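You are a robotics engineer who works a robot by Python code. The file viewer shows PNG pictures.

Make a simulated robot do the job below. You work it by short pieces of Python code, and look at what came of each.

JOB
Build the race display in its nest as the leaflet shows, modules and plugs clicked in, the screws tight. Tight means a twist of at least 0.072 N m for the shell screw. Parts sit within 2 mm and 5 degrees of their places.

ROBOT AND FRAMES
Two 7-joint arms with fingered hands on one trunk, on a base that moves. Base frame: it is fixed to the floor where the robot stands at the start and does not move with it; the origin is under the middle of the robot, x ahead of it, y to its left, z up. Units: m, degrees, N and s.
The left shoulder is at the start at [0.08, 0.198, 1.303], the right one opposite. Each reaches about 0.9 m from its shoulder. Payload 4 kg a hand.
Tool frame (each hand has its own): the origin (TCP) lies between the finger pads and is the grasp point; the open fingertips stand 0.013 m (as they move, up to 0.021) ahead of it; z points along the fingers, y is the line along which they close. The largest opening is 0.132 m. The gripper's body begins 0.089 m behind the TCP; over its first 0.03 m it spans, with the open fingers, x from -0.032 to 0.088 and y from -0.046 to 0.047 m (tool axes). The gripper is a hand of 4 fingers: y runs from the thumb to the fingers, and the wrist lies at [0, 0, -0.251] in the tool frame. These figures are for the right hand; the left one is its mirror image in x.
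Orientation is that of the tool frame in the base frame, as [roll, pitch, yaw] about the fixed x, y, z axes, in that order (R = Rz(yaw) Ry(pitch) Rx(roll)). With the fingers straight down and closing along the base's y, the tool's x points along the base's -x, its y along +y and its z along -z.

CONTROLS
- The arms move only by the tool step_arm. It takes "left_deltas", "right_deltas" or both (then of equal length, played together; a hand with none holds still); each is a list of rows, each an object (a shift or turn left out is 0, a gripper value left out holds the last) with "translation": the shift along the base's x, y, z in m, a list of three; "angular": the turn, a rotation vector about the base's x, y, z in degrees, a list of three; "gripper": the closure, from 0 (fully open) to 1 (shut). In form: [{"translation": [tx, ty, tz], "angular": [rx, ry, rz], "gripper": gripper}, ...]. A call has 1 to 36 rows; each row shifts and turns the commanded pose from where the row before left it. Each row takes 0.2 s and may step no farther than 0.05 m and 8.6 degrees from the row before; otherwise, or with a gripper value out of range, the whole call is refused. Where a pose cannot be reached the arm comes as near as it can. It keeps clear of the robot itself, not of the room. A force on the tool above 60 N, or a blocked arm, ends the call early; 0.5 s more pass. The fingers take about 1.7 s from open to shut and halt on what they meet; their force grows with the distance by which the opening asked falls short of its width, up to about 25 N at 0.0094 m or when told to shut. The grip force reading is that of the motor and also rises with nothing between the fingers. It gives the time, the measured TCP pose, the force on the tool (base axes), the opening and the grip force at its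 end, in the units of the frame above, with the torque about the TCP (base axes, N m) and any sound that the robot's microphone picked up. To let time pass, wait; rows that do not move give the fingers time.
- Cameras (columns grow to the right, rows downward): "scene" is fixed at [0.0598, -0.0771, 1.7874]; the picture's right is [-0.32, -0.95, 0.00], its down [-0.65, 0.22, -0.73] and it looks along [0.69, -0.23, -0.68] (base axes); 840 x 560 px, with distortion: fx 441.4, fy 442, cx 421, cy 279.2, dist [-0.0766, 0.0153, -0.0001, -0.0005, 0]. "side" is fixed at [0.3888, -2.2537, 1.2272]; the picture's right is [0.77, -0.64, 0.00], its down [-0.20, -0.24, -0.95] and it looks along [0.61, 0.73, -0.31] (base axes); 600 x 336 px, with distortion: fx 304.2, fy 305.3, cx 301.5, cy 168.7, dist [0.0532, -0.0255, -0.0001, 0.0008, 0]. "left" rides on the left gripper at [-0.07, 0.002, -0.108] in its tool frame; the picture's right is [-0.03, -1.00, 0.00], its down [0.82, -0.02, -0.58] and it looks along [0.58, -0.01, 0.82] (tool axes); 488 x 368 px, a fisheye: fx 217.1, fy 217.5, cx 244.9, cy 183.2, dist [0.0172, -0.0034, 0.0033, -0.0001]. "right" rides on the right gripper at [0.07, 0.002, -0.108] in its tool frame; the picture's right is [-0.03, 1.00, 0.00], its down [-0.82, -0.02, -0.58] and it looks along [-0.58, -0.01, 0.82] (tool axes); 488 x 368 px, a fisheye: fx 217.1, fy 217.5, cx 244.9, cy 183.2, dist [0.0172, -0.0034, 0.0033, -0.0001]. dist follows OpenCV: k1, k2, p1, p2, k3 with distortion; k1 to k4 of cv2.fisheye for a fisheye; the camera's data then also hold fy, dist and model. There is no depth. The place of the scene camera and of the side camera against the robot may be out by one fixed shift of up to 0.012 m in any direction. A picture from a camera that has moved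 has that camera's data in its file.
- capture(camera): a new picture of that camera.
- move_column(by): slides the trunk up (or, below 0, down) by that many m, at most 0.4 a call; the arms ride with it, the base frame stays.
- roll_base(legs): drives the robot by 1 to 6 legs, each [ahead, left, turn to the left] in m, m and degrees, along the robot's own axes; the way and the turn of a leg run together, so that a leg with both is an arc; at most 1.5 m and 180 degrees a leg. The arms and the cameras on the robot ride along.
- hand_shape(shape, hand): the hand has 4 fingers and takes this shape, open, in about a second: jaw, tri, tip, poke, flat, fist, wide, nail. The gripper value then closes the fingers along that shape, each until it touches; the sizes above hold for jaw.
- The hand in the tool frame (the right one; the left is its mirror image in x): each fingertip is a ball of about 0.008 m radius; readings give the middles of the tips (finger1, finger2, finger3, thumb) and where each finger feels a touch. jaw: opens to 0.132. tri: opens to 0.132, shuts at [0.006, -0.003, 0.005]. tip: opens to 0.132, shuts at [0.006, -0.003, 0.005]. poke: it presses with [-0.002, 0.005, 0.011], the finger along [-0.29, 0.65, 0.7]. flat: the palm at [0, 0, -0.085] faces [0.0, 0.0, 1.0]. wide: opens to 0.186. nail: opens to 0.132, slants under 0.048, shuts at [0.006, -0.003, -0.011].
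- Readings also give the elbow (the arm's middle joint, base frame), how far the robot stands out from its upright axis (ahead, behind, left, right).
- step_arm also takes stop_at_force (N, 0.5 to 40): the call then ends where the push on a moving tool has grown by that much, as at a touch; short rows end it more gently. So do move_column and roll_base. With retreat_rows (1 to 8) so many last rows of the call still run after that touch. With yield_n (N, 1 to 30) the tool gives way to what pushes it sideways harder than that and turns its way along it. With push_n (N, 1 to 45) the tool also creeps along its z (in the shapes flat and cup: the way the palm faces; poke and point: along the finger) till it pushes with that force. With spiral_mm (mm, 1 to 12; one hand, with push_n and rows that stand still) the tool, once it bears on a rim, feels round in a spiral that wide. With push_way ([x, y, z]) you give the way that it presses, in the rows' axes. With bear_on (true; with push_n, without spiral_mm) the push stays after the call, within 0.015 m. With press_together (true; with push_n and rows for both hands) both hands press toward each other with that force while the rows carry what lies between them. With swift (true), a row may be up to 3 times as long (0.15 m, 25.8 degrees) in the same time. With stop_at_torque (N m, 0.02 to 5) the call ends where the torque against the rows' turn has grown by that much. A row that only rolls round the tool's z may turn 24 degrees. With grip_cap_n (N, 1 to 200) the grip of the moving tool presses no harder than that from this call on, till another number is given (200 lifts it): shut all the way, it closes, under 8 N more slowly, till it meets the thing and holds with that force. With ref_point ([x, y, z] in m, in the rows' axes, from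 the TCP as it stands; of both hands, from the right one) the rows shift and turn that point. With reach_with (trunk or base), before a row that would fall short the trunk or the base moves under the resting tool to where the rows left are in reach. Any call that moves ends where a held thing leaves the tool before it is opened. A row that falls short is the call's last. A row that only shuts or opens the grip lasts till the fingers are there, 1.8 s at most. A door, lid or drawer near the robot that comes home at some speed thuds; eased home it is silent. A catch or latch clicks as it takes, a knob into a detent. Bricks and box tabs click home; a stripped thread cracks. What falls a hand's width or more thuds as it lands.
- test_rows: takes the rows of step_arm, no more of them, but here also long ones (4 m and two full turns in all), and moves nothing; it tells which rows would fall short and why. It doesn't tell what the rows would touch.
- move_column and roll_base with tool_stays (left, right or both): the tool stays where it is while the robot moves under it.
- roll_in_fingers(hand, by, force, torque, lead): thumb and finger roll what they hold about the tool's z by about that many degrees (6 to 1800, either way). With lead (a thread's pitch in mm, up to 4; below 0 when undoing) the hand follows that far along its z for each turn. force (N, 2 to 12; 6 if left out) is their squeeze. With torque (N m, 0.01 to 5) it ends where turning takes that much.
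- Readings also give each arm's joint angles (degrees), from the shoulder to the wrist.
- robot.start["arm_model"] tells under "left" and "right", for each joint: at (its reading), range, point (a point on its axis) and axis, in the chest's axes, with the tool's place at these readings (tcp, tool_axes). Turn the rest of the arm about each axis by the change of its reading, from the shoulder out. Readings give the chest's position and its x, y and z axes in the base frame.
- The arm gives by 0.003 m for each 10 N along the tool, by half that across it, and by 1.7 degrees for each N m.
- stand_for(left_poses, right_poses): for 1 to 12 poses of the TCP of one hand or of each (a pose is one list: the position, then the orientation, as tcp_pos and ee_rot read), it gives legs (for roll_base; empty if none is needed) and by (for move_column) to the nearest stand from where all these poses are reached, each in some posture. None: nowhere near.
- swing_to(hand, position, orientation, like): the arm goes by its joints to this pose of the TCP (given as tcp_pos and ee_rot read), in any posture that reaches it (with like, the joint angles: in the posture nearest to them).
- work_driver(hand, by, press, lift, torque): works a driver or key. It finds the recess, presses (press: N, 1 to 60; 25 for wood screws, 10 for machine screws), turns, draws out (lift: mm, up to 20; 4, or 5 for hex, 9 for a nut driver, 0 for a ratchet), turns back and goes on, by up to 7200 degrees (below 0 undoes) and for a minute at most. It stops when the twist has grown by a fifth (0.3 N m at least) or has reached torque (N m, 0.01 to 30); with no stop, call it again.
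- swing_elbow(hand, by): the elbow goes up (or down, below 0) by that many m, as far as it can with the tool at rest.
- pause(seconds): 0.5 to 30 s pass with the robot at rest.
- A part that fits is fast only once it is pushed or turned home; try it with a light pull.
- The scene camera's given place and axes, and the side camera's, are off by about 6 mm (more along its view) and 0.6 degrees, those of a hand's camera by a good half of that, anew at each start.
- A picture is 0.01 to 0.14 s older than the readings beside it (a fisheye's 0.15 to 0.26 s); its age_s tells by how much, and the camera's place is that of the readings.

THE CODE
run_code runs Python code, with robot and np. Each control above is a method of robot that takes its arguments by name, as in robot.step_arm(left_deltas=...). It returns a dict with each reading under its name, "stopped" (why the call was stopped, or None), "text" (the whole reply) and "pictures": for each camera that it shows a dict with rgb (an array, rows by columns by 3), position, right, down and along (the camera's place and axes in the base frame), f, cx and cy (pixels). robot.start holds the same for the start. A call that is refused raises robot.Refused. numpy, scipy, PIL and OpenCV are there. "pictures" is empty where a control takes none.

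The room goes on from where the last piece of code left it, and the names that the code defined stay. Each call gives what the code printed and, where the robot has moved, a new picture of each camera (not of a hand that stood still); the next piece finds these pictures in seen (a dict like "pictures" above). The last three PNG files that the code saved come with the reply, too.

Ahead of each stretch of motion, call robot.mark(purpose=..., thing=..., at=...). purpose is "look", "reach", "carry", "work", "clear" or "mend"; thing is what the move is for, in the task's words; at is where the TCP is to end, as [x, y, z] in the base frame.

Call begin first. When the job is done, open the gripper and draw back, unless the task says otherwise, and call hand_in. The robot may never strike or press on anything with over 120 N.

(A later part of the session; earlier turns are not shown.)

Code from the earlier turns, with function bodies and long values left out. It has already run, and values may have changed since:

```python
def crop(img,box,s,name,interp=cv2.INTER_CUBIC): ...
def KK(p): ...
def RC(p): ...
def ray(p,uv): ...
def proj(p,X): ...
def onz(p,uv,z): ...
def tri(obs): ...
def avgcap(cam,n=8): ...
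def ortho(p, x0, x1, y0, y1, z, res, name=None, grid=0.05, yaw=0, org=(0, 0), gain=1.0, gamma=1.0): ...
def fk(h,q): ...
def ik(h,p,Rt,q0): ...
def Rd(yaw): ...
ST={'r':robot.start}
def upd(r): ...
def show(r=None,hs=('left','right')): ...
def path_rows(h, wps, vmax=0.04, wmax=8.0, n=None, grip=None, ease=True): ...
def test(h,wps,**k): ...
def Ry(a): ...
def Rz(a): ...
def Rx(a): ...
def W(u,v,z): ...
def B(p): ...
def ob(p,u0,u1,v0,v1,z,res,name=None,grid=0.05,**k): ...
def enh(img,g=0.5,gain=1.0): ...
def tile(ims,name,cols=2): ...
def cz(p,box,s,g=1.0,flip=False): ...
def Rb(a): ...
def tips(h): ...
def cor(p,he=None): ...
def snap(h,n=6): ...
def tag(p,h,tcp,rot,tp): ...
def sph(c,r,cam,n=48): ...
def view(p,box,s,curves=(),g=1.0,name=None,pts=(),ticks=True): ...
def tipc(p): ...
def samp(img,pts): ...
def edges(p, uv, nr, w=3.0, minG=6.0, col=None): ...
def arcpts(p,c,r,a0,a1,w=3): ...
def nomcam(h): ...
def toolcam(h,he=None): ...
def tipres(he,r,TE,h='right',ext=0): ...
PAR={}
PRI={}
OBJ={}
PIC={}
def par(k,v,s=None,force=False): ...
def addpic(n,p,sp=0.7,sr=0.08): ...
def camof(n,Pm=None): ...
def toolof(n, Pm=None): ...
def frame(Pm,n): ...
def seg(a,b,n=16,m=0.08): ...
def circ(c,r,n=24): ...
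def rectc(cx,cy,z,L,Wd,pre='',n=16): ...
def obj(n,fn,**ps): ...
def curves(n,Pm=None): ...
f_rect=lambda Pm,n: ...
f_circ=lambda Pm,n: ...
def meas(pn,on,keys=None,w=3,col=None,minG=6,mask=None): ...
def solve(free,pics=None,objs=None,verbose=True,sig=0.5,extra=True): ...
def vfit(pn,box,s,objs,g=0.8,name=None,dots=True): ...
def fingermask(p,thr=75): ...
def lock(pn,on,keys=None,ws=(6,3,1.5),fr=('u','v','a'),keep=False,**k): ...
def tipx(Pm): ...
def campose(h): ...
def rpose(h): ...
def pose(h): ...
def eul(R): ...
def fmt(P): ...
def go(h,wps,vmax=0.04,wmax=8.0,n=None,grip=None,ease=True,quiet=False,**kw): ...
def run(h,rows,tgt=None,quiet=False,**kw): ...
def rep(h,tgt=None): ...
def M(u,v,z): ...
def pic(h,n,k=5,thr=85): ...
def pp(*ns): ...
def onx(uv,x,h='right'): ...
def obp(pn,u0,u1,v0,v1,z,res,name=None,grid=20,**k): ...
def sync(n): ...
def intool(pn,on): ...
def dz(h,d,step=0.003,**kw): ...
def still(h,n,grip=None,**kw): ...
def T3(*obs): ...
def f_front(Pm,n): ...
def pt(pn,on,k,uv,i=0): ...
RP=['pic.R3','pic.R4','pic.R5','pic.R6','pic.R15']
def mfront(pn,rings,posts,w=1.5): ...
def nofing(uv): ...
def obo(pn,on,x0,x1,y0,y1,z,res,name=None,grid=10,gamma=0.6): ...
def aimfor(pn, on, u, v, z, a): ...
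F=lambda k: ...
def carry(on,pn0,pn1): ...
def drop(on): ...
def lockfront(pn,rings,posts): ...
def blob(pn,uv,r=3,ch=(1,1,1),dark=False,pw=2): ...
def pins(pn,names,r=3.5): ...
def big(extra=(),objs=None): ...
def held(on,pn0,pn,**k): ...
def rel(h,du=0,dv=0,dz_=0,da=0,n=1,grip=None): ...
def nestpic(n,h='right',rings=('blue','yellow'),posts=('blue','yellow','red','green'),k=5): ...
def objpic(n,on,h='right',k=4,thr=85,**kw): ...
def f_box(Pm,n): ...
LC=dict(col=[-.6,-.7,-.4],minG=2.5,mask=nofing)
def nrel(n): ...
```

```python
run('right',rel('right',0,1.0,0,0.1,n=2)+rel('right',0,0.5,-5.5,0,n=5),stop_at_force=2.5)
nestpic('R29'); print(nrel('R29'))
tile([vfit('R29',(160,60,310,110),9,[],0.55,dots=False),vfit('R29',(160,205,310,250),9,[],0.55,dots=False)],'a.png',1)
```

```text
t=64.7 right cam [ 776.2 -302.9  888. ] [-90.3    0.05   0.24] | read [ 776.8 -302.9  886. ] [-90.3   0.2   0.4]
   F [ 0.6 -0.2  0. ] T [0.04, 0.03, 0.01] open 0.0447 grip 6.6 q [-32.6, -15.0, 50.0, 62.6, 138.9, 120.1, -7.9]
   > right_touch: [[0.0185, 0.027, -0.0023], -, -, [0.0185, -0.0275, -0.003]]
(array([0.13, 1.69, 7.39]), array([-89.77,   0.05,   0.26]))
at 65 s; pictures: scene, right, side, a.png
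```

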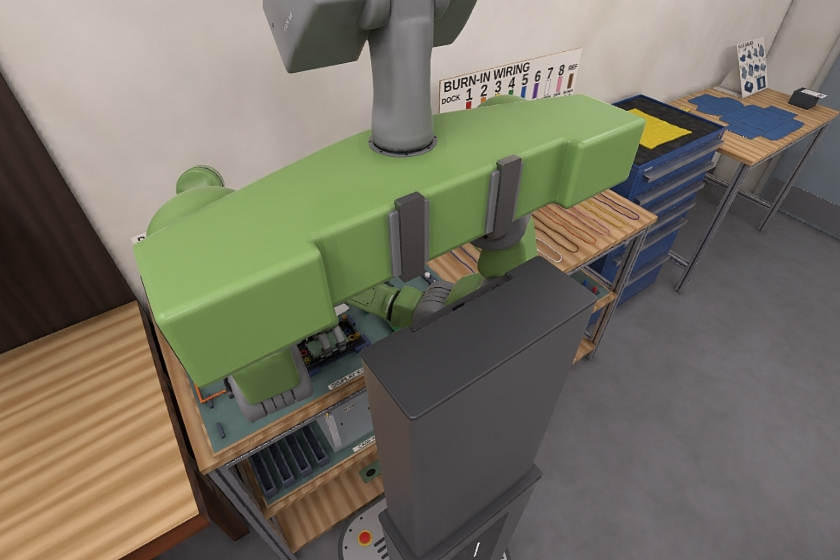

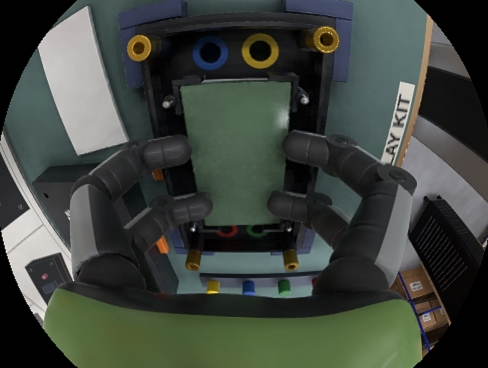

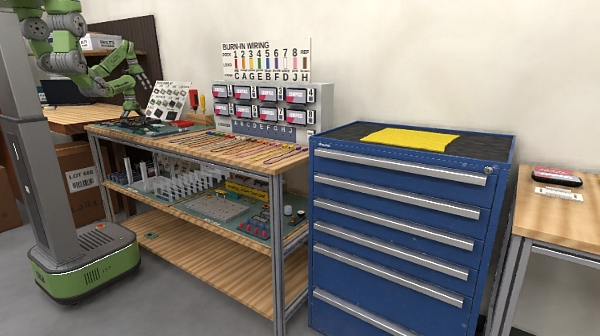

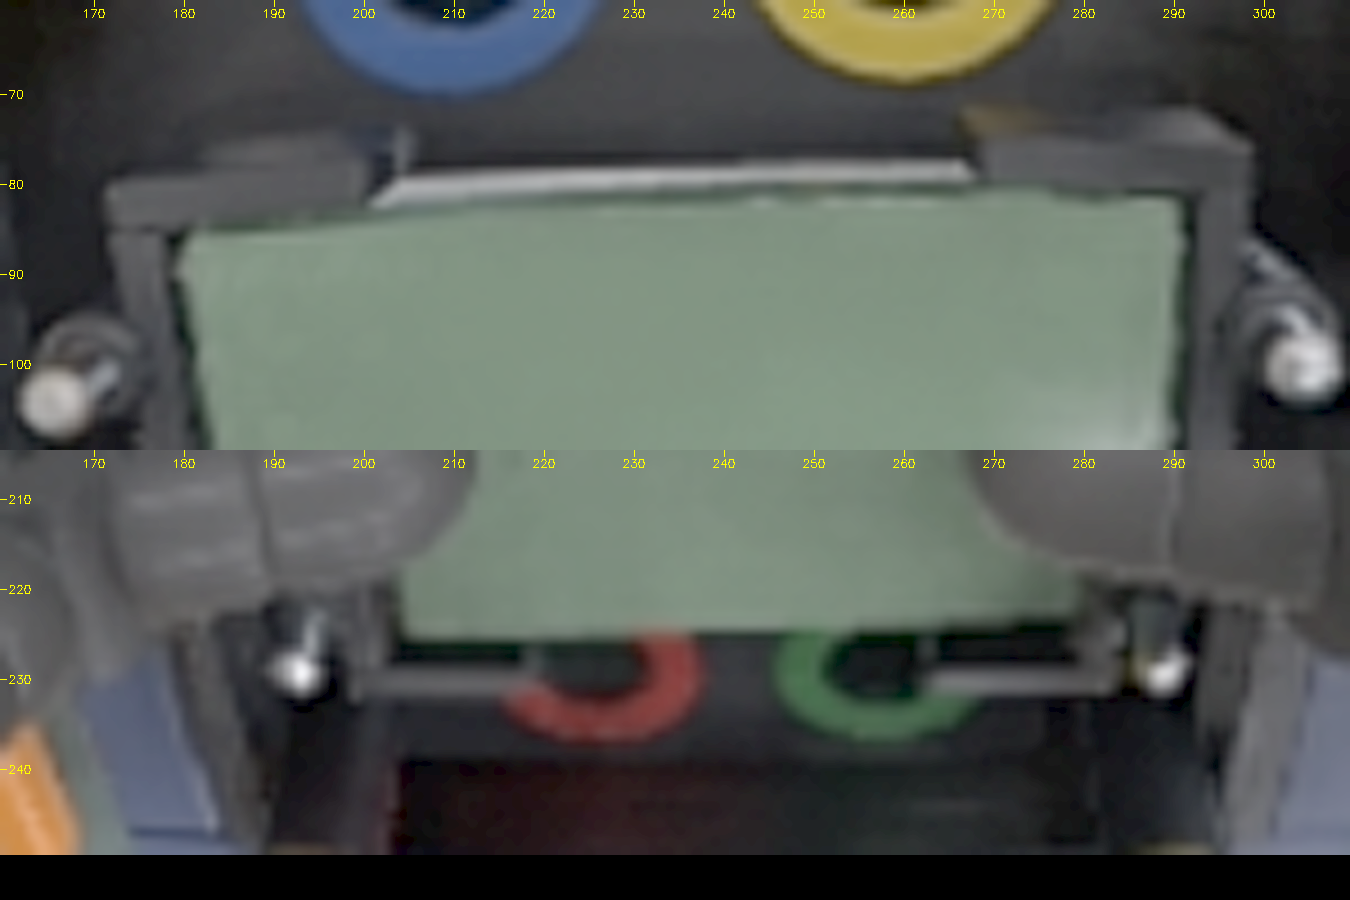

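```python
run('right',rel('right',0,0,-2,0,n=2),stop_at_force=2.5,quiet=True)
robot.mark(purpose='clear',thing='LCD (step 3)',at=W(0.776,-0.315,0.93).tolist())
run('right',rel('right',dz_=1.5,grip=0.595)+rel('right',dz_=1.0)+rel('right',dz_=3)+rel('right',0,-8,40,n=2),grip_cap_n=200)
nestpic('R30',k=6)
obj('pl',f_rect,u=F('u'),v=F('v'),z=F('z')+7,a=F('a')-90,rx=(0,3),ry=(0,3),L=(PAR['lcd.L'],0.01),W=(PAR['lcd.W'],0.01))
lock('R30','pl',fr=('u','v','a','z','rx','ry'),ws=(3,1.5),keep=True,col=[-.6,-.7,-.4],minG=4); pp('pl','front')
obj('dif',f_rect,u=887,v=-358,z=872,a=-84,L=98,W=53.5)
vfit('R30',(40,0,340,250),5,['pl','dif'],0.6,name='a.png',dots=False);
```

```text
t=67.5 right cam [ 777.6 -311.3  929.7] [-90.35   0.2    0.4 ] | read [ 776.3 -310.4  929.5] [-90.4   0.3   0.4]
   F [-0.2  0.6 -0.4] T [-0.01, -0.01, 0.01] open 0.0526 grip 0.1 q [-31.6, -18.5, 57.4, 64.5, 133.5, 129.1, -14.4]
pl {'u': 776.63, 'v': -306.94, 'z': 891.36, 'a': -90.49, 'rx': -0.7, 'ry': 1.66, 'L': 97.68, 'W': 53.42}
front {'u': 776.43, 'v': -305.81, 'z': 881.83, 'a': -0.52, 'rx_': 12.83, 'ry_': 63.48, 'ro': 9.35, 'ri': 5.3, 'px': 36.18, 'py': 70.02, 'pz': 32.25, 'pr': 5.41, 'ph': 2.2, 'nx': 32.25, 'ny': 42.06, 'nz': 20.13}
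at 67 s; pictures: scene, right, side, a.png
```

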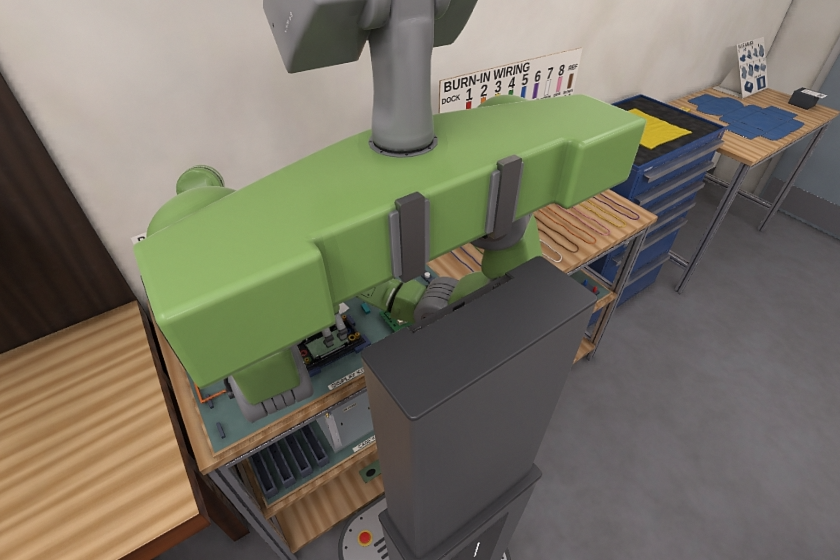

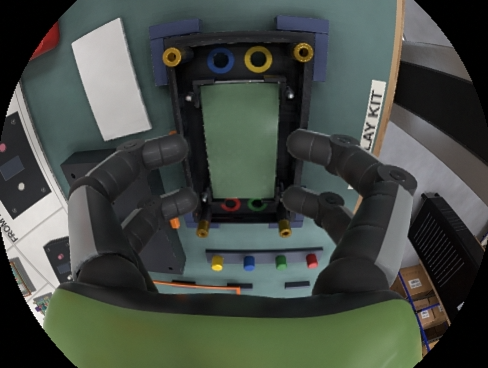

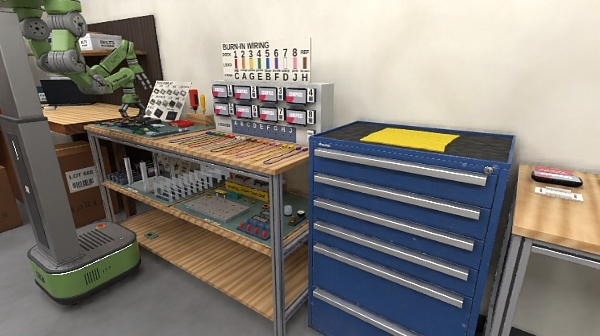

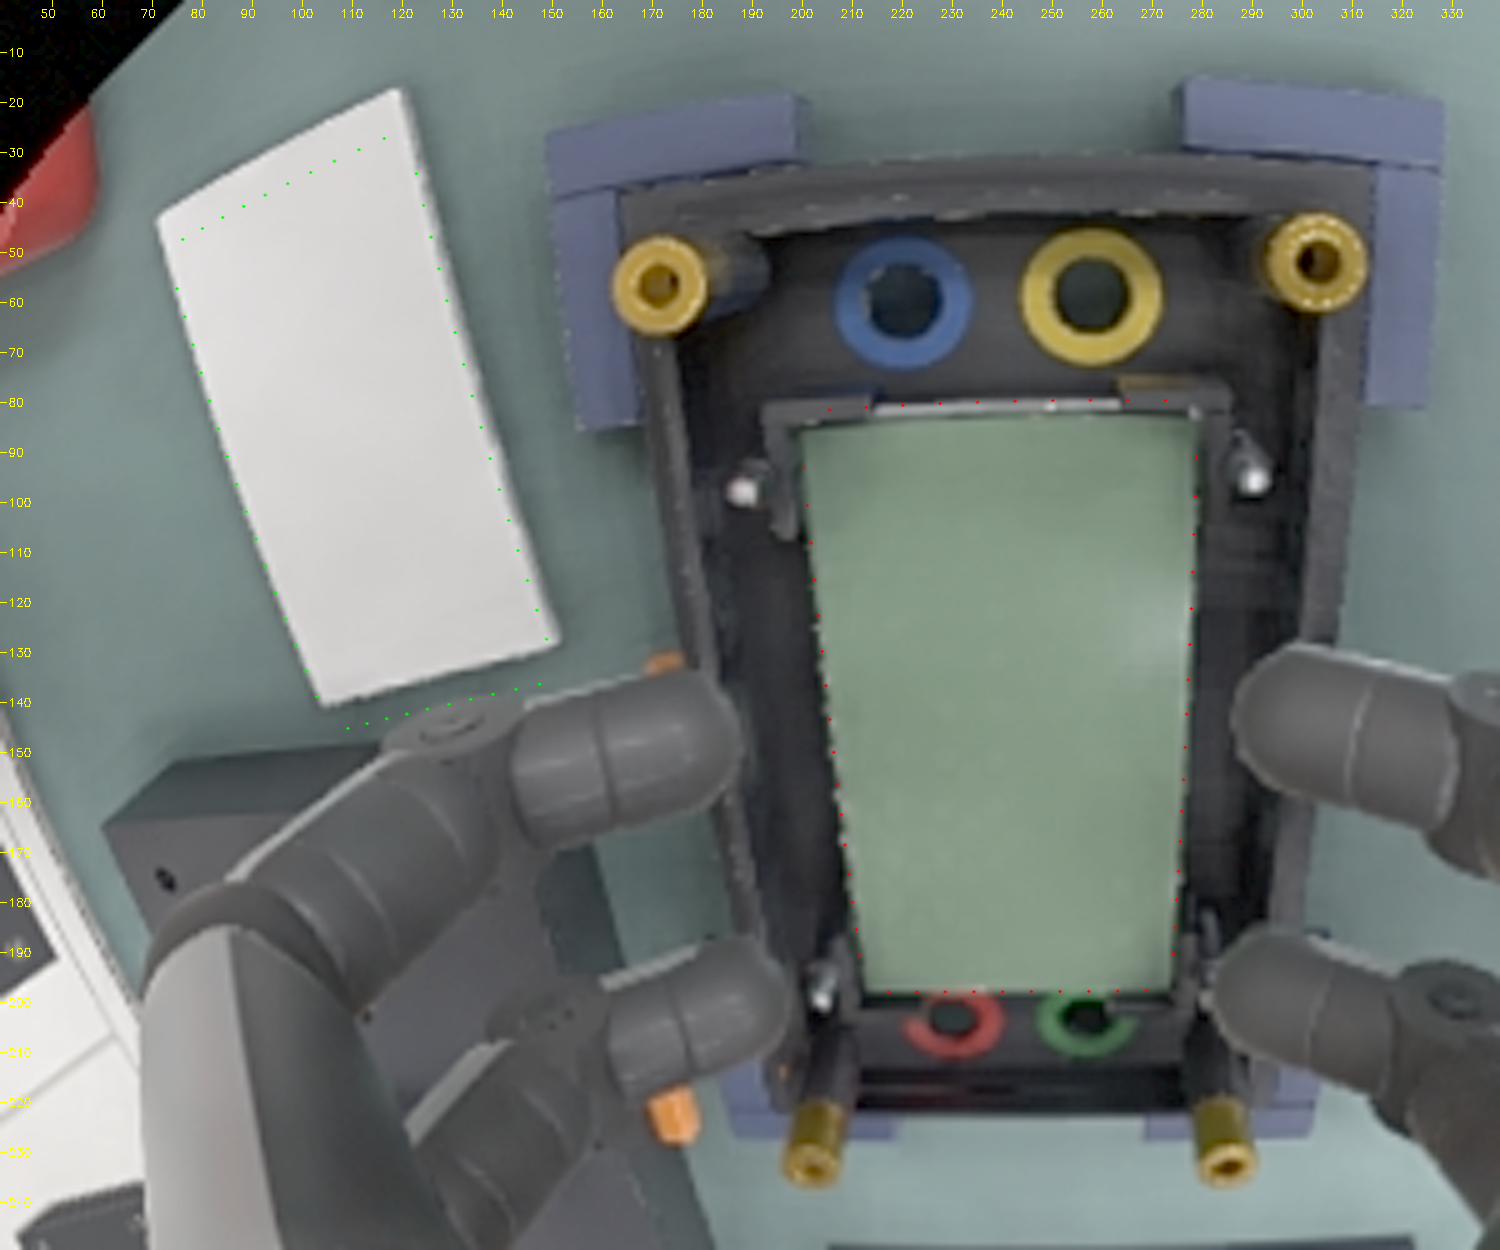

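```python
obj('pl',f_rect,u=F('u'),v=F('v'),z=F('z')+7,a=F('a')-90,rx=(0,3),ry=(0,3),L=(PAR['lcd.L'],0.01),W=(PAR['lcd.W'],0.01))
lock('R30','pl',fr=('u','v','a','z','rx','ry'),ws=(2,1.5),keep=True,col=[.4,-1,.6],minG=3); pp('pl')
PAR['dif.v']=-364
for pn in ('R30','R15','R21','R25'):
    lock(pn,'dif',fr=('u','v','a','L','W'),ws=(5,2,1.5),col=[-.6,-.6,-.6],minG=10)
lock('R3','dif',keys=['+x','-y','-x'],fr=('u','v','a'),ws=(4,2),col=[-.6,-.6,-.6],minG=10)
RP+=['pic.R30','pic.R25']
big(['dif']); pp('dif','front','he.right'); sync('R30')
print('block far-right corners',T3(('R30',(149,26.5)),('R3',(341.5,96.5))),T3(('R30',(198.3,18.5)),('R3',(344.3,73.5))))
print('block end',T3(('R30',(155.5,86)),('R3',(366.5,98.5))))
obp('R30',800,960,-430,-270,885,0.16,'a.png',gamma=0.6);
```

```text
pl {'u': 776.5, 'v': -305.3, 'z': 891.39, 'a': -90.43, 'rx': -0.61, 'ry': -0.6, 'L': 97.68, 'W': 53.42}
dif {'u': 884.87, 'v': -364.19, 'z': 874.89, 'a': -83.29, 'L': 97.25, 'W': 53.54}
front {'u': 776.56, 'v': -305.73, 'z': 881.56, 'a': -0.52, 'rx_': 12.86, 'ry_': 63.56, 'ro': 9.36, 'ri': 5.3, 'px': 36.22, 'py': 70.12, 'pz': 32.25, 'pr': 5.4, 'ph': 2.2, 'nx': 32.3, 'ny': 42.11, 'nz': 20.13}
he.right {'0': 4.1, '1': 4.08, '2': -0.1, '3': -0.1, '4': -0.17, '5': -0.02}
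block far-right corners (array([ 837.1, -400.3,  883.8]), [[-0.8, 0.4], [-0.1, -0.4]]) (array([ 800.8, -400. ,  884.3]), [[0.5, -0.1], [0.0, 0.2]])
block end (array([ 835.4, -356.7,  888.5]), [[-0.1, 0.0], [-0.0, -0.0]])
at 67 s; pictures: a.png
```

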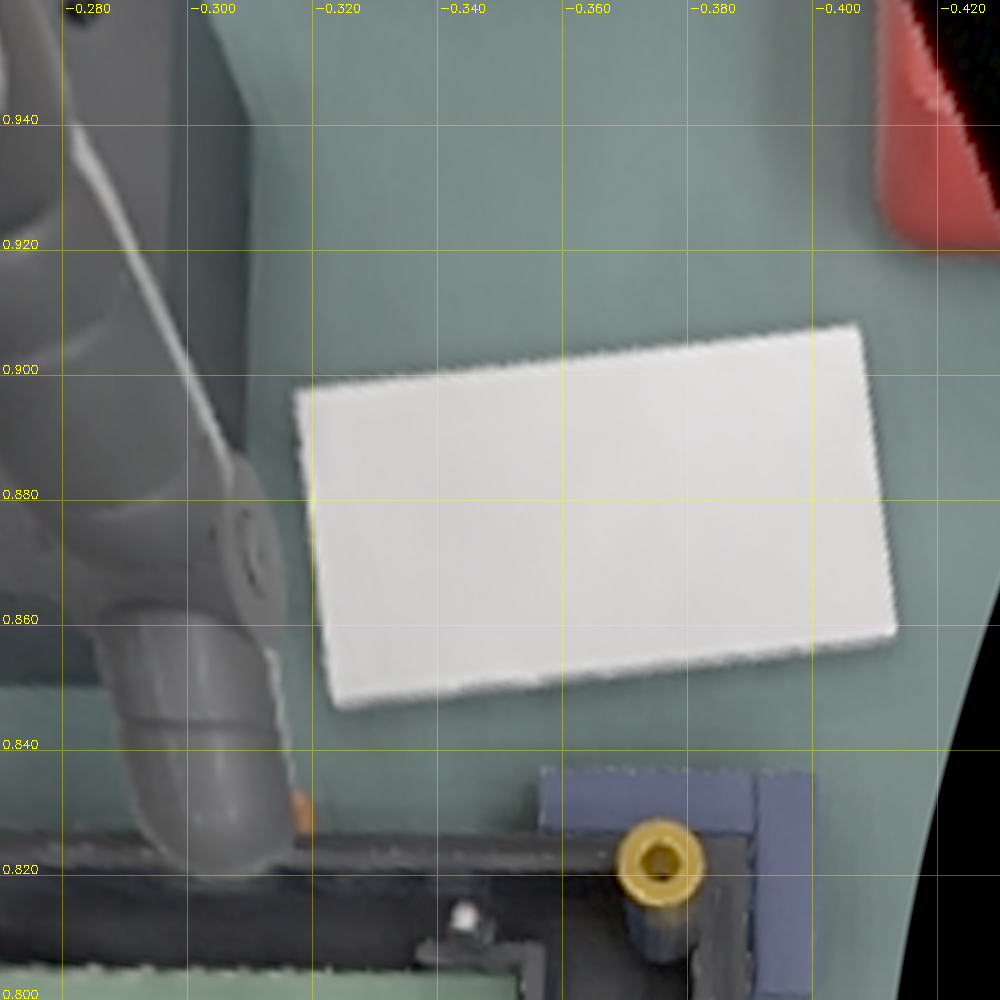

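```python
lock('R21','pg',fr=('u','v','a','z','rx','ry'),ws=(2,1.5),keep=True,col=[-.6,-.6,-.6],minG=6,mask=lambda uv:~((uv[:,1]<90)&((uv[:,0]<216)|(uv[:,0]>262)))); pp('pg')
robot.mark(purpose='reach',thing='white sheet (step 4)',at=W(0.885,-0.364,0.883).tolist())
upd(robot.hand_shape(shape='jaw',hand='right'))
o,_=frame(PAR,'dif'); Rt=Rb(PAR['dif.a'])
go('right',[(M(840,-345,945),Rb(-86)),([o[0],o[1],0.94],Rt)],grip=0.565,n=5,quiet=True)
go('right',[([o[0],o[1],0.912],Rt)],vmax=0.02,grip=0.565)
print(tips('right'))
objpic('R31','dif',col=[-.6,-.6,-.6],minG=10,thr=95)
vfit('R31',(120,40,360,250),5,['dif'],0.9,name='a.png');
```

```text
pg {'u': 776.3, 'v': -305.84, 'z': 882.64, 'a': -90.75, 'rx': 0.58, 'ry': 0.43, 'L': 98.62, 'W': 54.33}
t=71.2 right cam [ 881.9 -361.8  909.9] [-83.05   0.24   0.05] | read [ 883.5 -360.8  909. ] [-83.    0.4  -0. ] | aim [ 884.9 -364.2  912. ] [-83.29   0.    -0.  ]
   F [-0.1  1.2  0.4] T [0.0, 0.01, 0.01] open 0.0572 grip 0.0 q [-18.9, 1.4, 46.8, 48.7, 139.7, 119.4, -28.3]
[[ 0.0183  0.0352  0.0053]
 [-0.0171  0.0367  0.005 ]
 [-0.0178 -0.0361  0.0046]
 [ 0.0179 -0.0368  0.0047]]
dif in tool (array([ 2.55, -2.79, 34.98]), array([ 0.23,  0.24, -0.05]))
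at 71 s; pictures: scene, right, side, a.png
```

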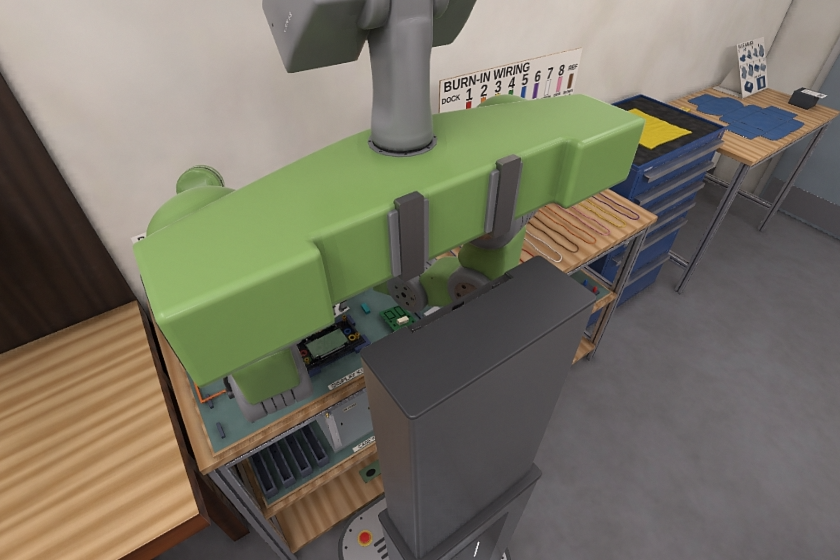

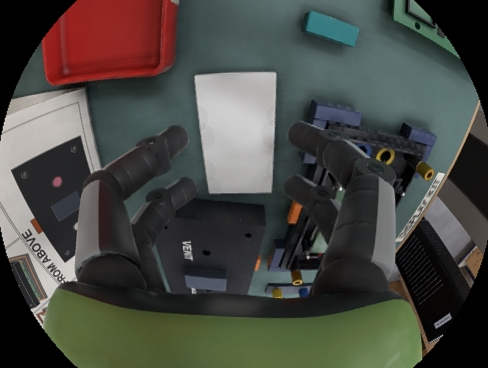

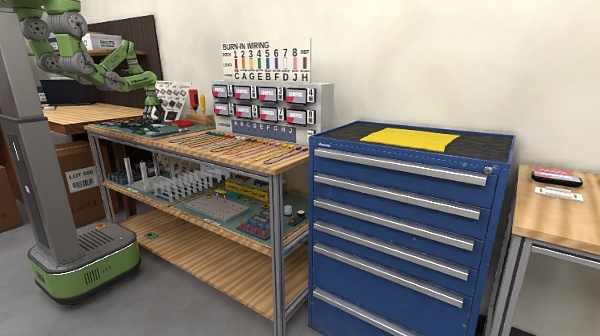

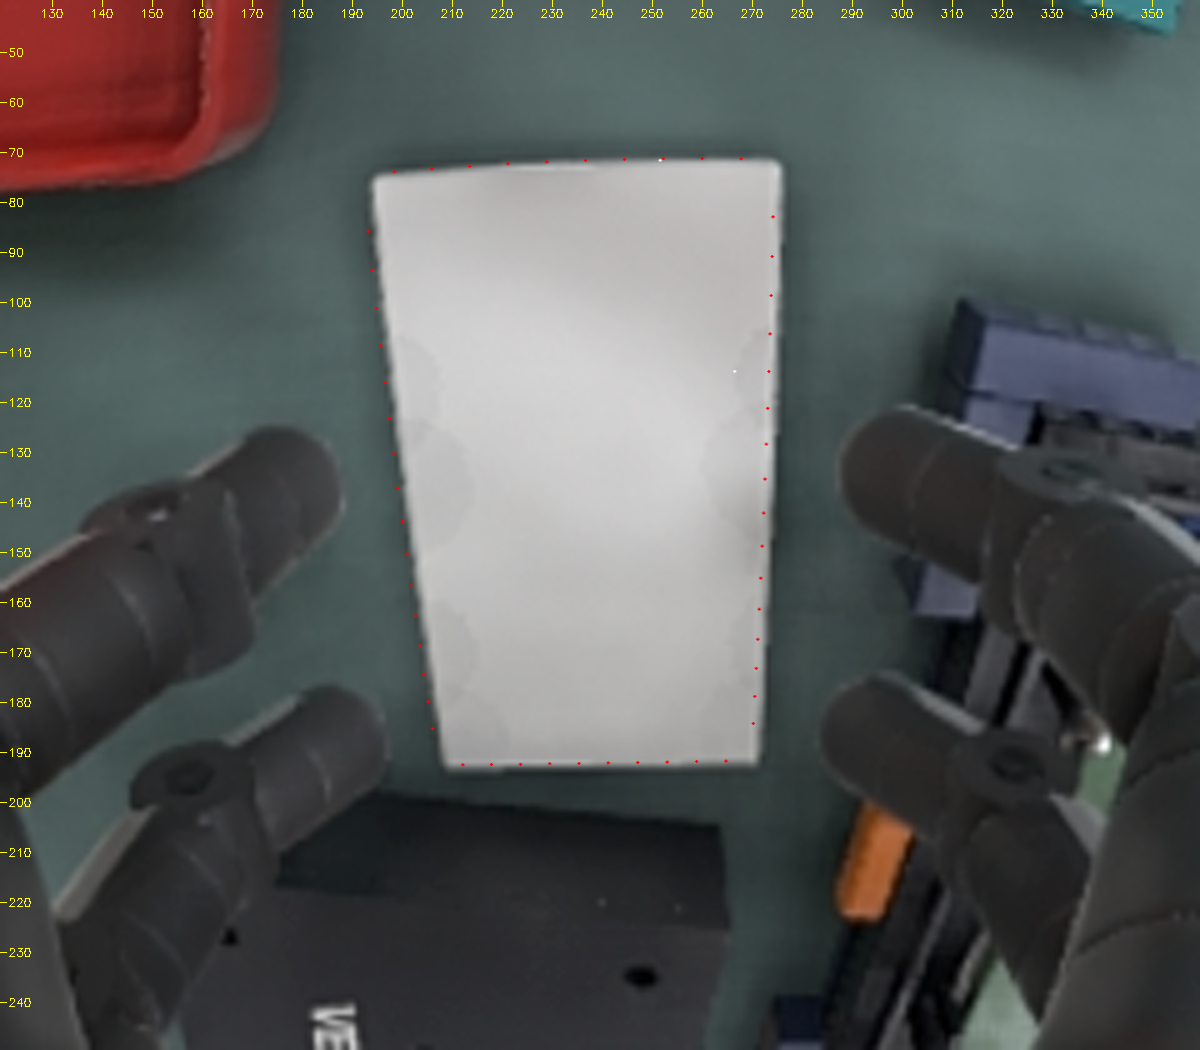

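```python
PIC['R31'].pop('fm'); lock('R31','dif',col=[-.6,-.6,-.6],minG=10,fr=('u','v','a','L','W')); solve(['pic.R31'],['R31'],['dif'],False,extra=False); print(intool('R31','dif'))
def nf(X): o,R=frame(PAR,'front'); return (np.array(X)-o)@R*1000
def ony(pn,uv,y,ax=1):
    q=camof(pn); o,R=frame(PAR,'front'); c=nf(q['position']); d=ray(q,uv)@R; t=(y-c[ax])/d[:,ax]; return c+d*t[:,None]
def vedge(pn,col,r0,w,cw):
    e,ok=edges(PIC[pn],np.array([[c,r0] for c in col],float),np.array([[0,1.]]*len(col)),w,1,cw); return e
for pn,r0 in (('R28',220),('R29',224.5),('R30',198)):
    e=vedge(pn,[214,241,270],r0,3,[-.3,-.8,-.3]); print(pn,e[:,1],ony(pn,e,49.3)[:,2])
e=vedge('R21',[220,241,265],197.5,3,[-.6,-.6,-.6]); print('glass',e[:,1],ony('R21',e,49.0)[:,2])
print('guide top far',ony('R29',[(210,231.8),(272,231.5)],52.6)[:,2],ony('R21',[(215,209.3),(270,208)],52.6)[:,2])
tile([vfit('R30',(190,185,290,215),12,[],0.5),vfit('R21',(190,185,290,215),12,[],0.5),vfit('R30',(190,70,290,100),12,[],0.5),vfit('R21',(190,70,290,100),12,[],0.5)],'a.png',1)
```

```text
(array([ 2.33, -1.67, 34.63]), array([ 0.21,  0.23, -0.06]))
R28 [220.5063 219.7258 218.3097] [8.1577 7.6719 6.96  ]
R29 [225.4576 224.4703 223.5096] [9.7646 8.7869 8.2885]
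R30 [197.7597 197.8289 197.622 ] [8.5285 8.9318 9.1916]
glass [197.6797 196.8655 196.6398] [2.1023 1.4003 1.7512]
guide top far [13.068  13.1968] [13.6828 13.1307]
at 71 s; pictures: a.png
```

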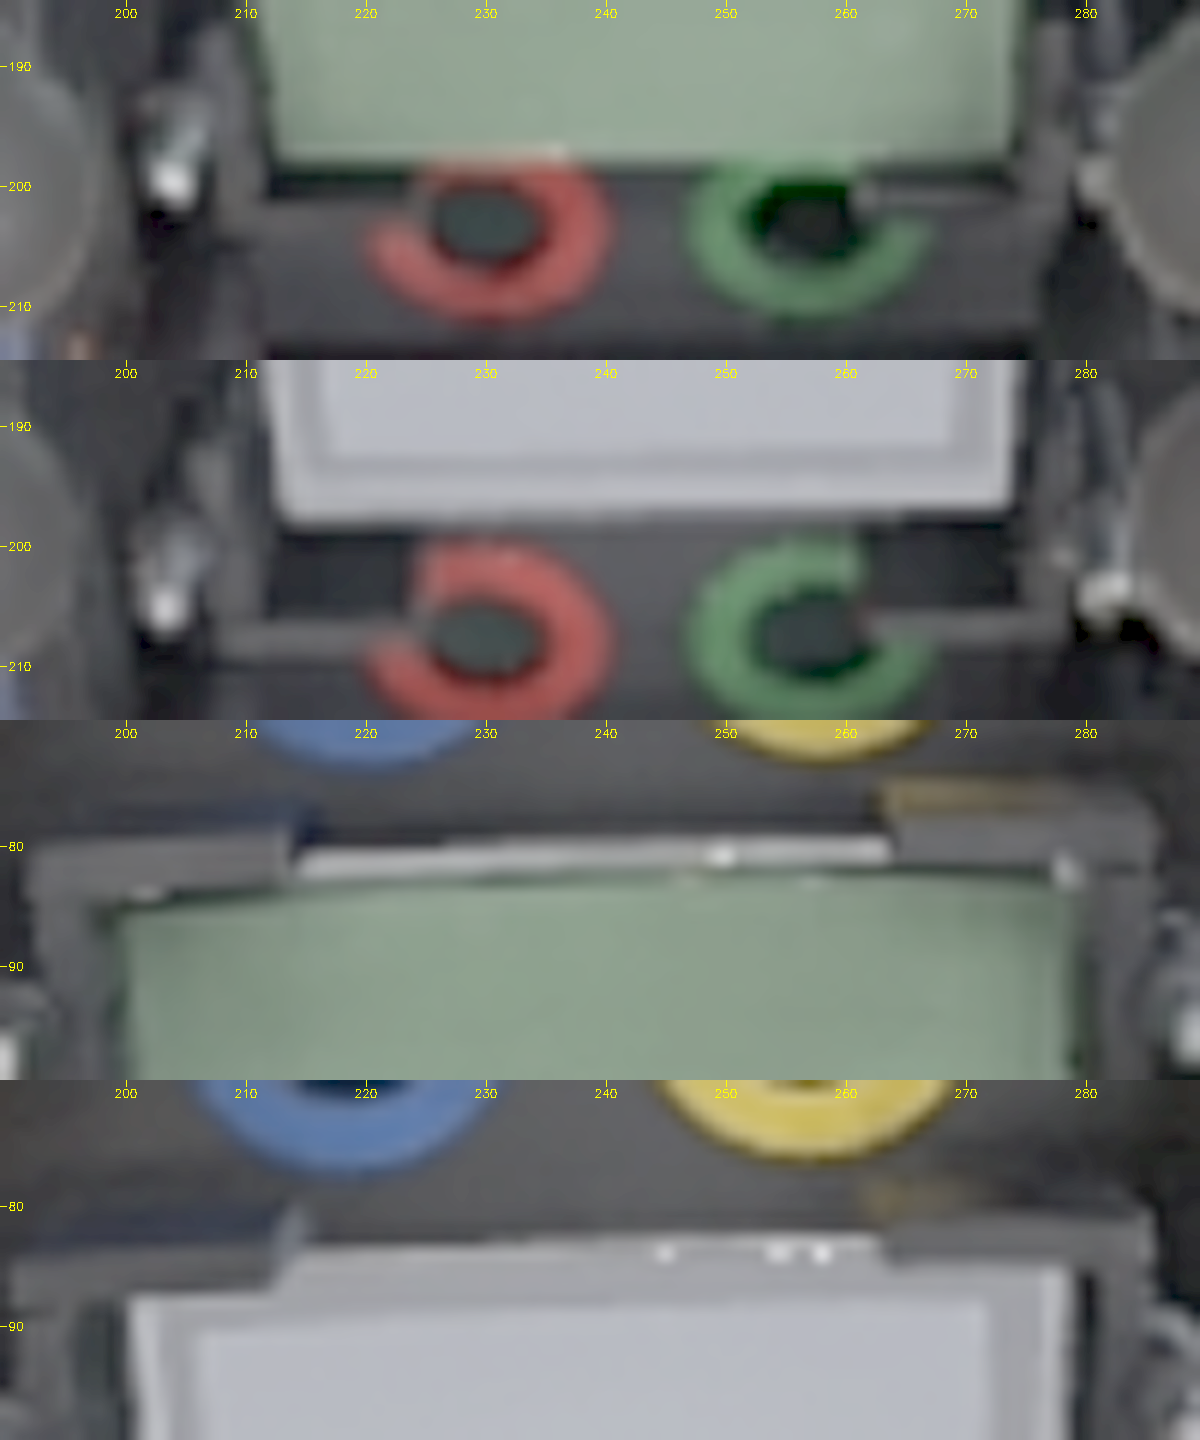

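```python
sync('R31')
o,_=frame(PAR,'dif'); Rt=Rb(PAR['dif.a'])
tg=o+Rt@np.array([0,-0.0005,0])
go('right',[([tg[0],tg[1],0.902],Rt),([tg[0],tg[1],0.889],Rt)],vmax=0.008,quiet=True)
run('right',rel('right',dz_=-9,n=4),stop_at_force=3)
p=addpic('R32',snap('right',4),1.5,0.1)
lock('R32','dif',col=[-.6,-.6,-.6],minG=10,mask=nofing); solve(['pic.R32'],['R32'],['dif'],False,extra=False); print(intool('R32','dif')); print(tips('right'))
vfit('R32',(120,40,360,250),5,['dif'],0.9,name='a.png');
```

```text
t=73.6 right cam [ 888.6 -362.3  883.9] [-83.16   0.26  -0.06] | read [ 889.6 -361.9  882.7] [-83.    0.4  -0. ]
   F [0.1 0.1 0.7] T [-0.02, 0.01, 0.01] open 0.0575 grip 0.1 q [-18.7, 4.4, 41.8, 47.1, 142.7, 113.9, -25.6]
   > right_touch: [[0.0215, 0.0381, 0.0141], -, -, -]
   > stopped in row 4 (right hand): the force on the tool changed by as much as was asked; the commanded pose now lies on the row's line, as far along as the tool got
(array([1.35, 2.6 , 9.13]), array([0.14, 0.24, 0.08]))
[[ 0.0173  0.0361  0.0056]
 [-0.0171  0.0367  0.005 ]
 [-0.0178 -0.0361  0.0046]
 [ 0.0179 -0.0368  0.0047]]
at 74 s; pictures: scene, right, side, a.png
```

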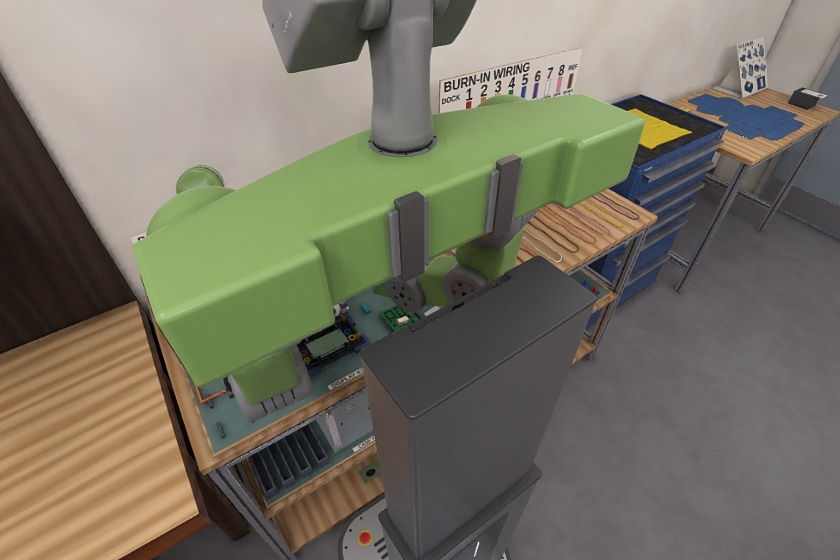

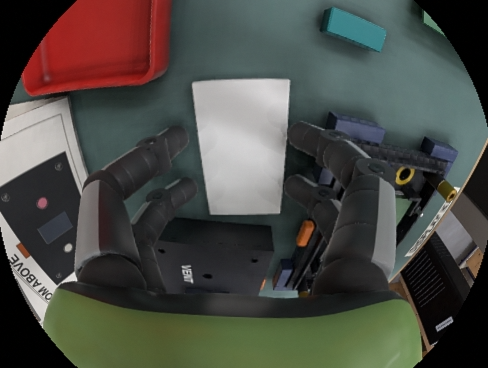

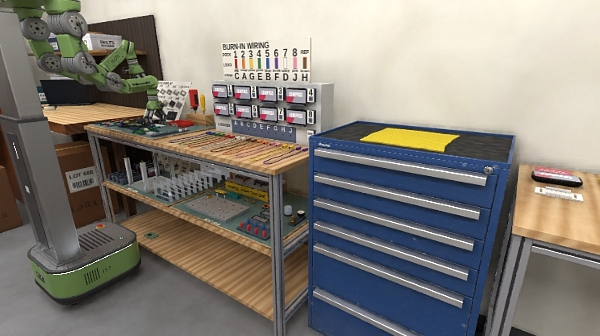

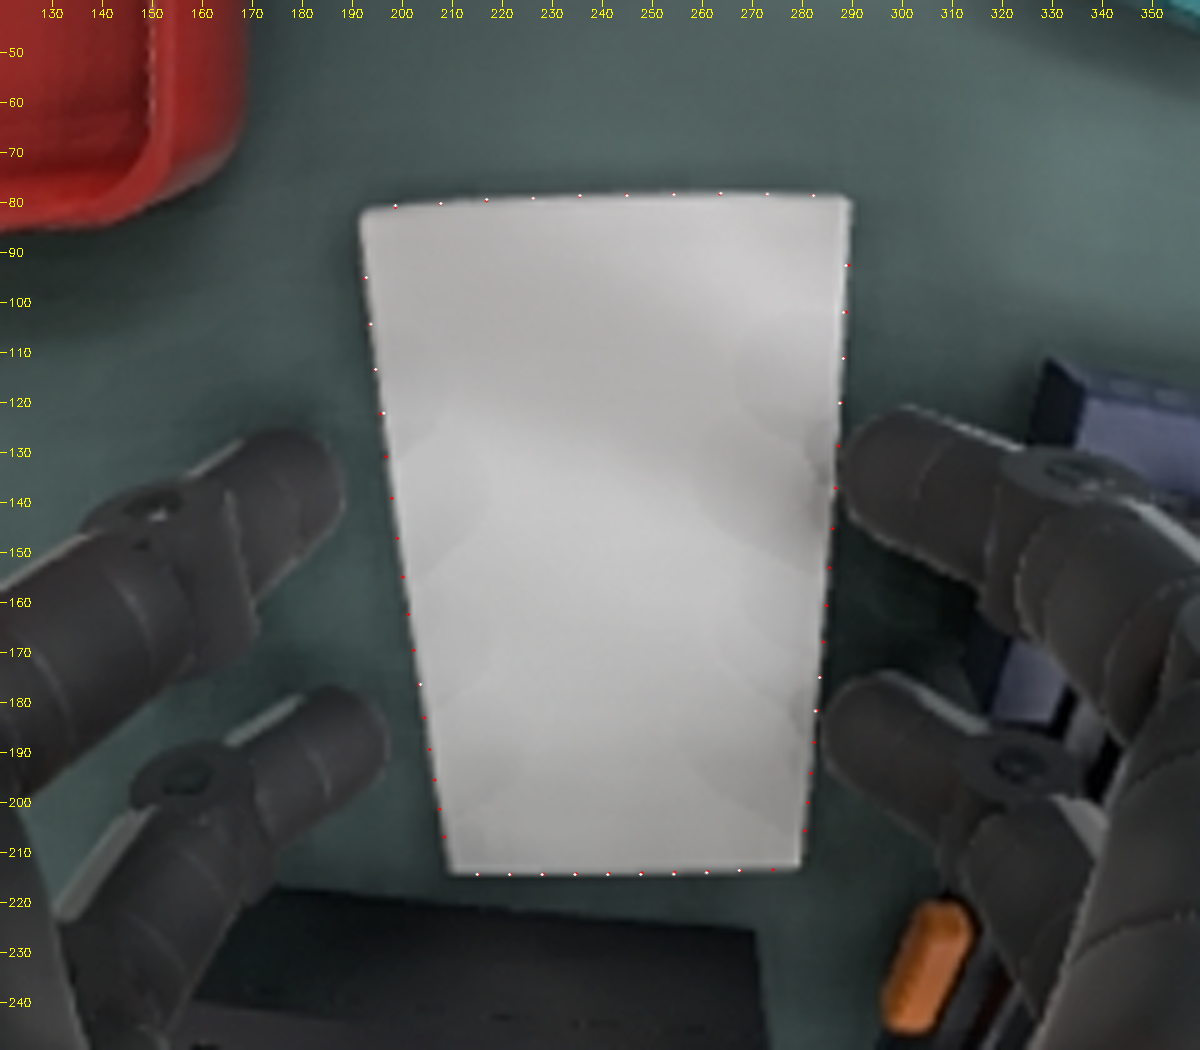

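```python
still('right',4,grip=1.0,push_n=1.5,grip_cap_n=7)
print(tips('right'))
if ST['r']['right_grip_force']>3.5:
    robot.mark(purpose='carry',thing='white sheet (step 4)',at=W(0.776,-0.305,0.903).tolist())
    run('right',rel('right',dz_=4)+rel('right',1,0,16,n=2))
p=addpic('R33',snap('right',4),1.5,0.1)
```

```text
t=75.6 right cam [ 887.7 -363.4  885.8] [-83.49  -0.1   -0.18] | read [ 887.5 -362.   885.3] [-83.5  -0.1  -0.2]
   F [-0.5  0.7  1.2] T [0.02, -0.04, 0.06] open 0.0382 grip 6.5 q [-18.8, 4.7, 41.9, 46.8, 142.2, 114.4, -25.4]
   > left_mean force: [0.19, -0.03, 0.01]
   > right_mean force: [-1.13, 0.09, 3.28]
   > right_touch: [[0.0152, 0.0272, 0.0135], [-0.0208, 0.0283, 0.0138], [-0.0156, -0.0258, 0.0136], [0.0208, -0.0251, 0.013]]
[[ 0.0181  0.0278  0.005 ]
 [-0.0182  0.0283  0.0049]
 [-0.0178 -0.0277  0.0045]
 [ 0.0189 -0.0246  0.0035]]
t=76.6 right cam [ 888.3 -363.2  892.2] [-83.64  -0.18  -0.26] | read [ 887.7 -362.5  891.6] [-83.5  -0.1  -0.3]
   F [ 0.   0.4 -0.1] T [0.0, 0.0, -0.01] open 0.0356 grip 7.3 q [-18.8, 4.4, 42.8, 47.0, 141.4, 115.7, -26.0]
   > right_touch: [[0.0138, 0.0237, 0.0142], [-0.0241, 0.0246, 0.0133], [-0.0156, -0.0285, 0.0139], -]
   > stopped in row 3 (right hand): the held thing left the tool; the commanded pose is now the measured one
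at 77 s; pictures: scene, right, side
```

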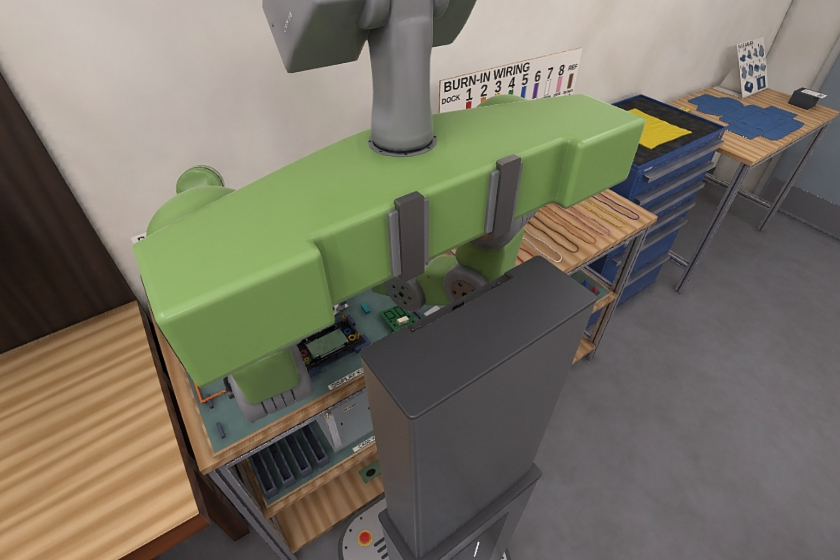

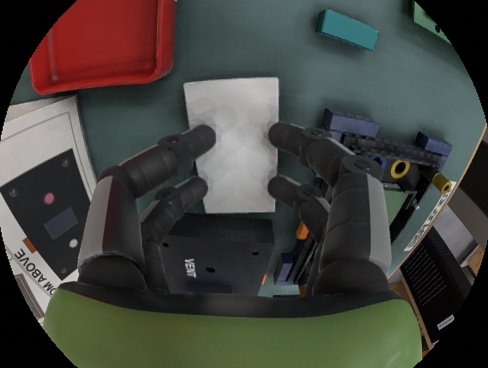

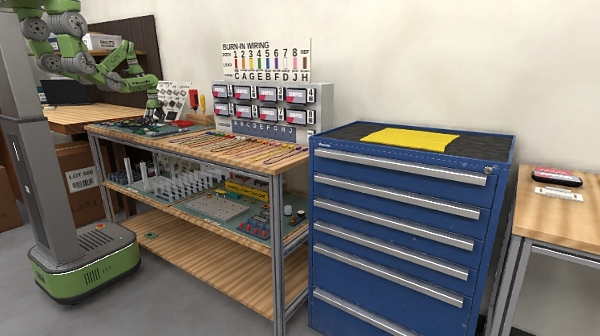

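```python
p=addpic('R33',snap('right',4),1.5,0.1)
obj('hd',f_rect,u=888,v=-364,z=876,a=-83.3,rx=(0,5),ry=(0,5),L=(PAR['dif.L'],0.01),W=(PAR['dif.W'],0.01))
nof2=lambda uv:~(((uv[:,1]>118)&(uv[:,1]<165))|((uv[:,1]>172)&(uv[:,1]<208)&((uv[:,0]<210)|(uv[:,0]>266))))
lock('R33','hd',fr=('u','v','a','z','rx','ry'),ws=(7,3,1.5),keep=True,col=[-.6,-.6,-.6],minG=10,mask=nof2); pp('hd'); print(intool('R33','hd')); print(tips('right'))
vfit('R33',(120,40,360,250),5,['hd'],0.9,name='a.png');
```

```text
hd {'u': 890.53, 'v': -364.25, 'z': 880.18, 'a': -82.56, 'rx': -0.7, 'ry': 0.35, 'L': 97.25, 'W': 53.54}
(array([ 1.27, -2.23, 11.98]), array([-1.08, -0.53, -0.45]))
[[ 0.0185  0.0247  0.0052]
 [-0.0176  0.0262  0.0051]
 [-0.0184 -0.0294  0.0061]
 [ 0.0184 -0.0203  0.0033]]
at 80 s; pictures: a.png
```

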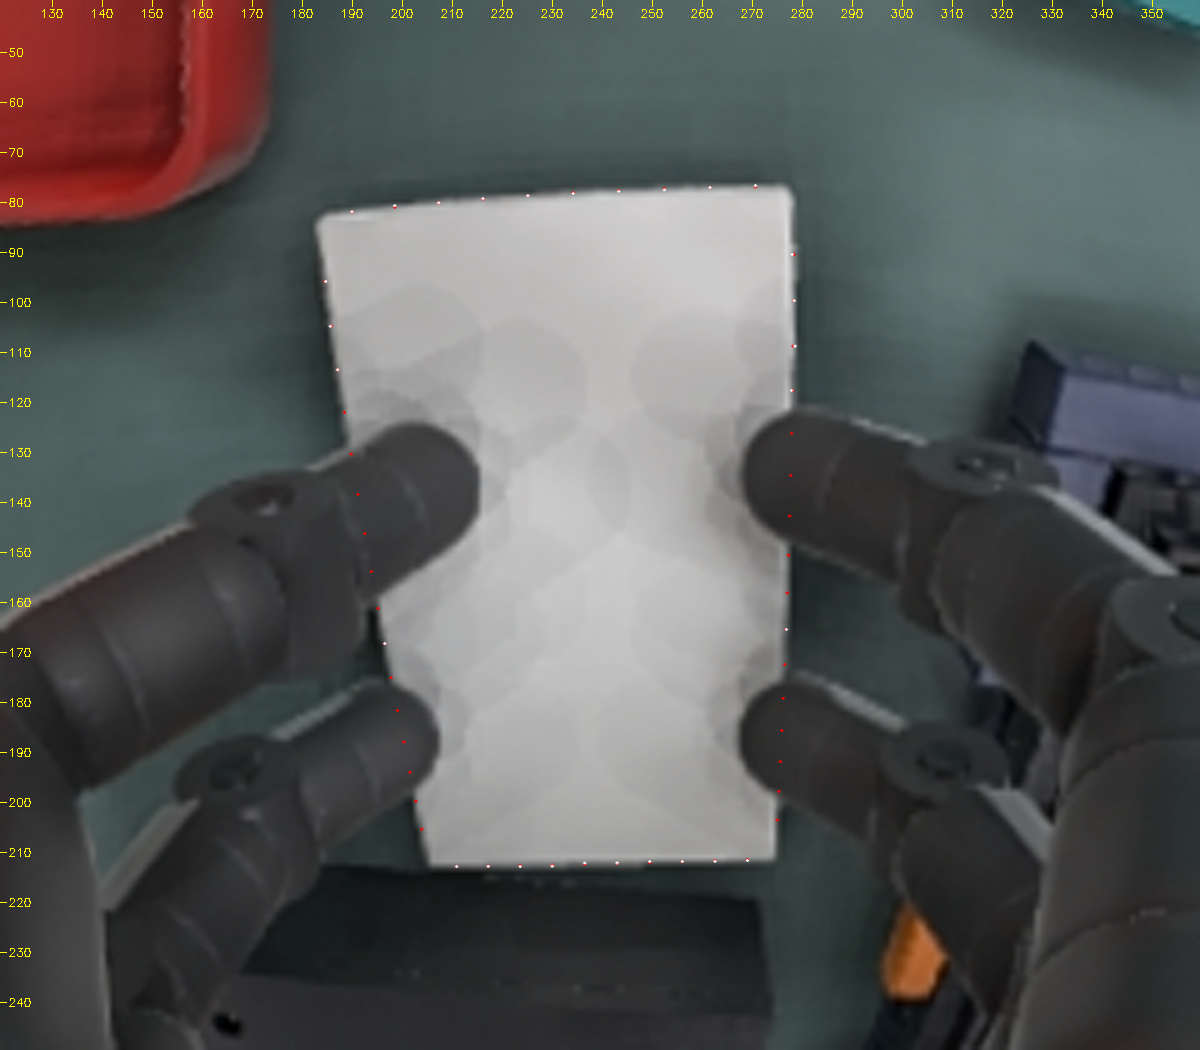

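```python
robot.mark(purpose='mend',thing='white sheet (step 4)',at=W(0.900,-0.361,0.886).tolist())
run('right',rel('right',11.5,2.5,-1.5,0,n=4)+rel('right',dz_=-5,n=3),stop_at_force=2.5)
p=addpic('R34',snap('right',3),1.5,0.1)
drop('hd'); carry('hd','R33','R34'); lock('R34','hd',fr=('u','v','a','z','rx','ry'),ws=(7,3,1.5),keep=True,col=[-.6,-.6,-.6],minG=10,mask=nof2); pp('hd'); print(intool('R34','hd'))
```

```text
t=81.9 right cam [ 899.1 -360.1  887. ] [-83.57  -0.14  -0.23] | read [ 900.3 -360.   886.2] [-83.5   0.   -0.3]
   F [-0.6  0.1 -0.2] T [0.0, 0.02, -0.01] open 0.0356 grip 7.0 q [-18.7, 8.1, 39.9, 44.7, 142.7, 113.5, -24.9]
   > right_touch: [[0.014, 0.0241, 0.0133], [-0.0232, 0.0243, 0.013], [-0.0154, -0.0289, 0.0138], -]
   > stopped in row 7 (right hand): the force on the tool changed by as much as was asked; the commanded pose now lies on the row's line, as far along as the tool got
hd {'u': 901.71, 'v': -361.02, 'z': 874.86, 'a': -82.51, 'rx': -0.71, 'ry': 0.44, 'L': 97.25, 'W': 53.54}
(array([ 1.2 , -2.44, 12.14]), array([-1.05, -0.59, -0.46]))
at 82 s; pictures: scene, right, side
```

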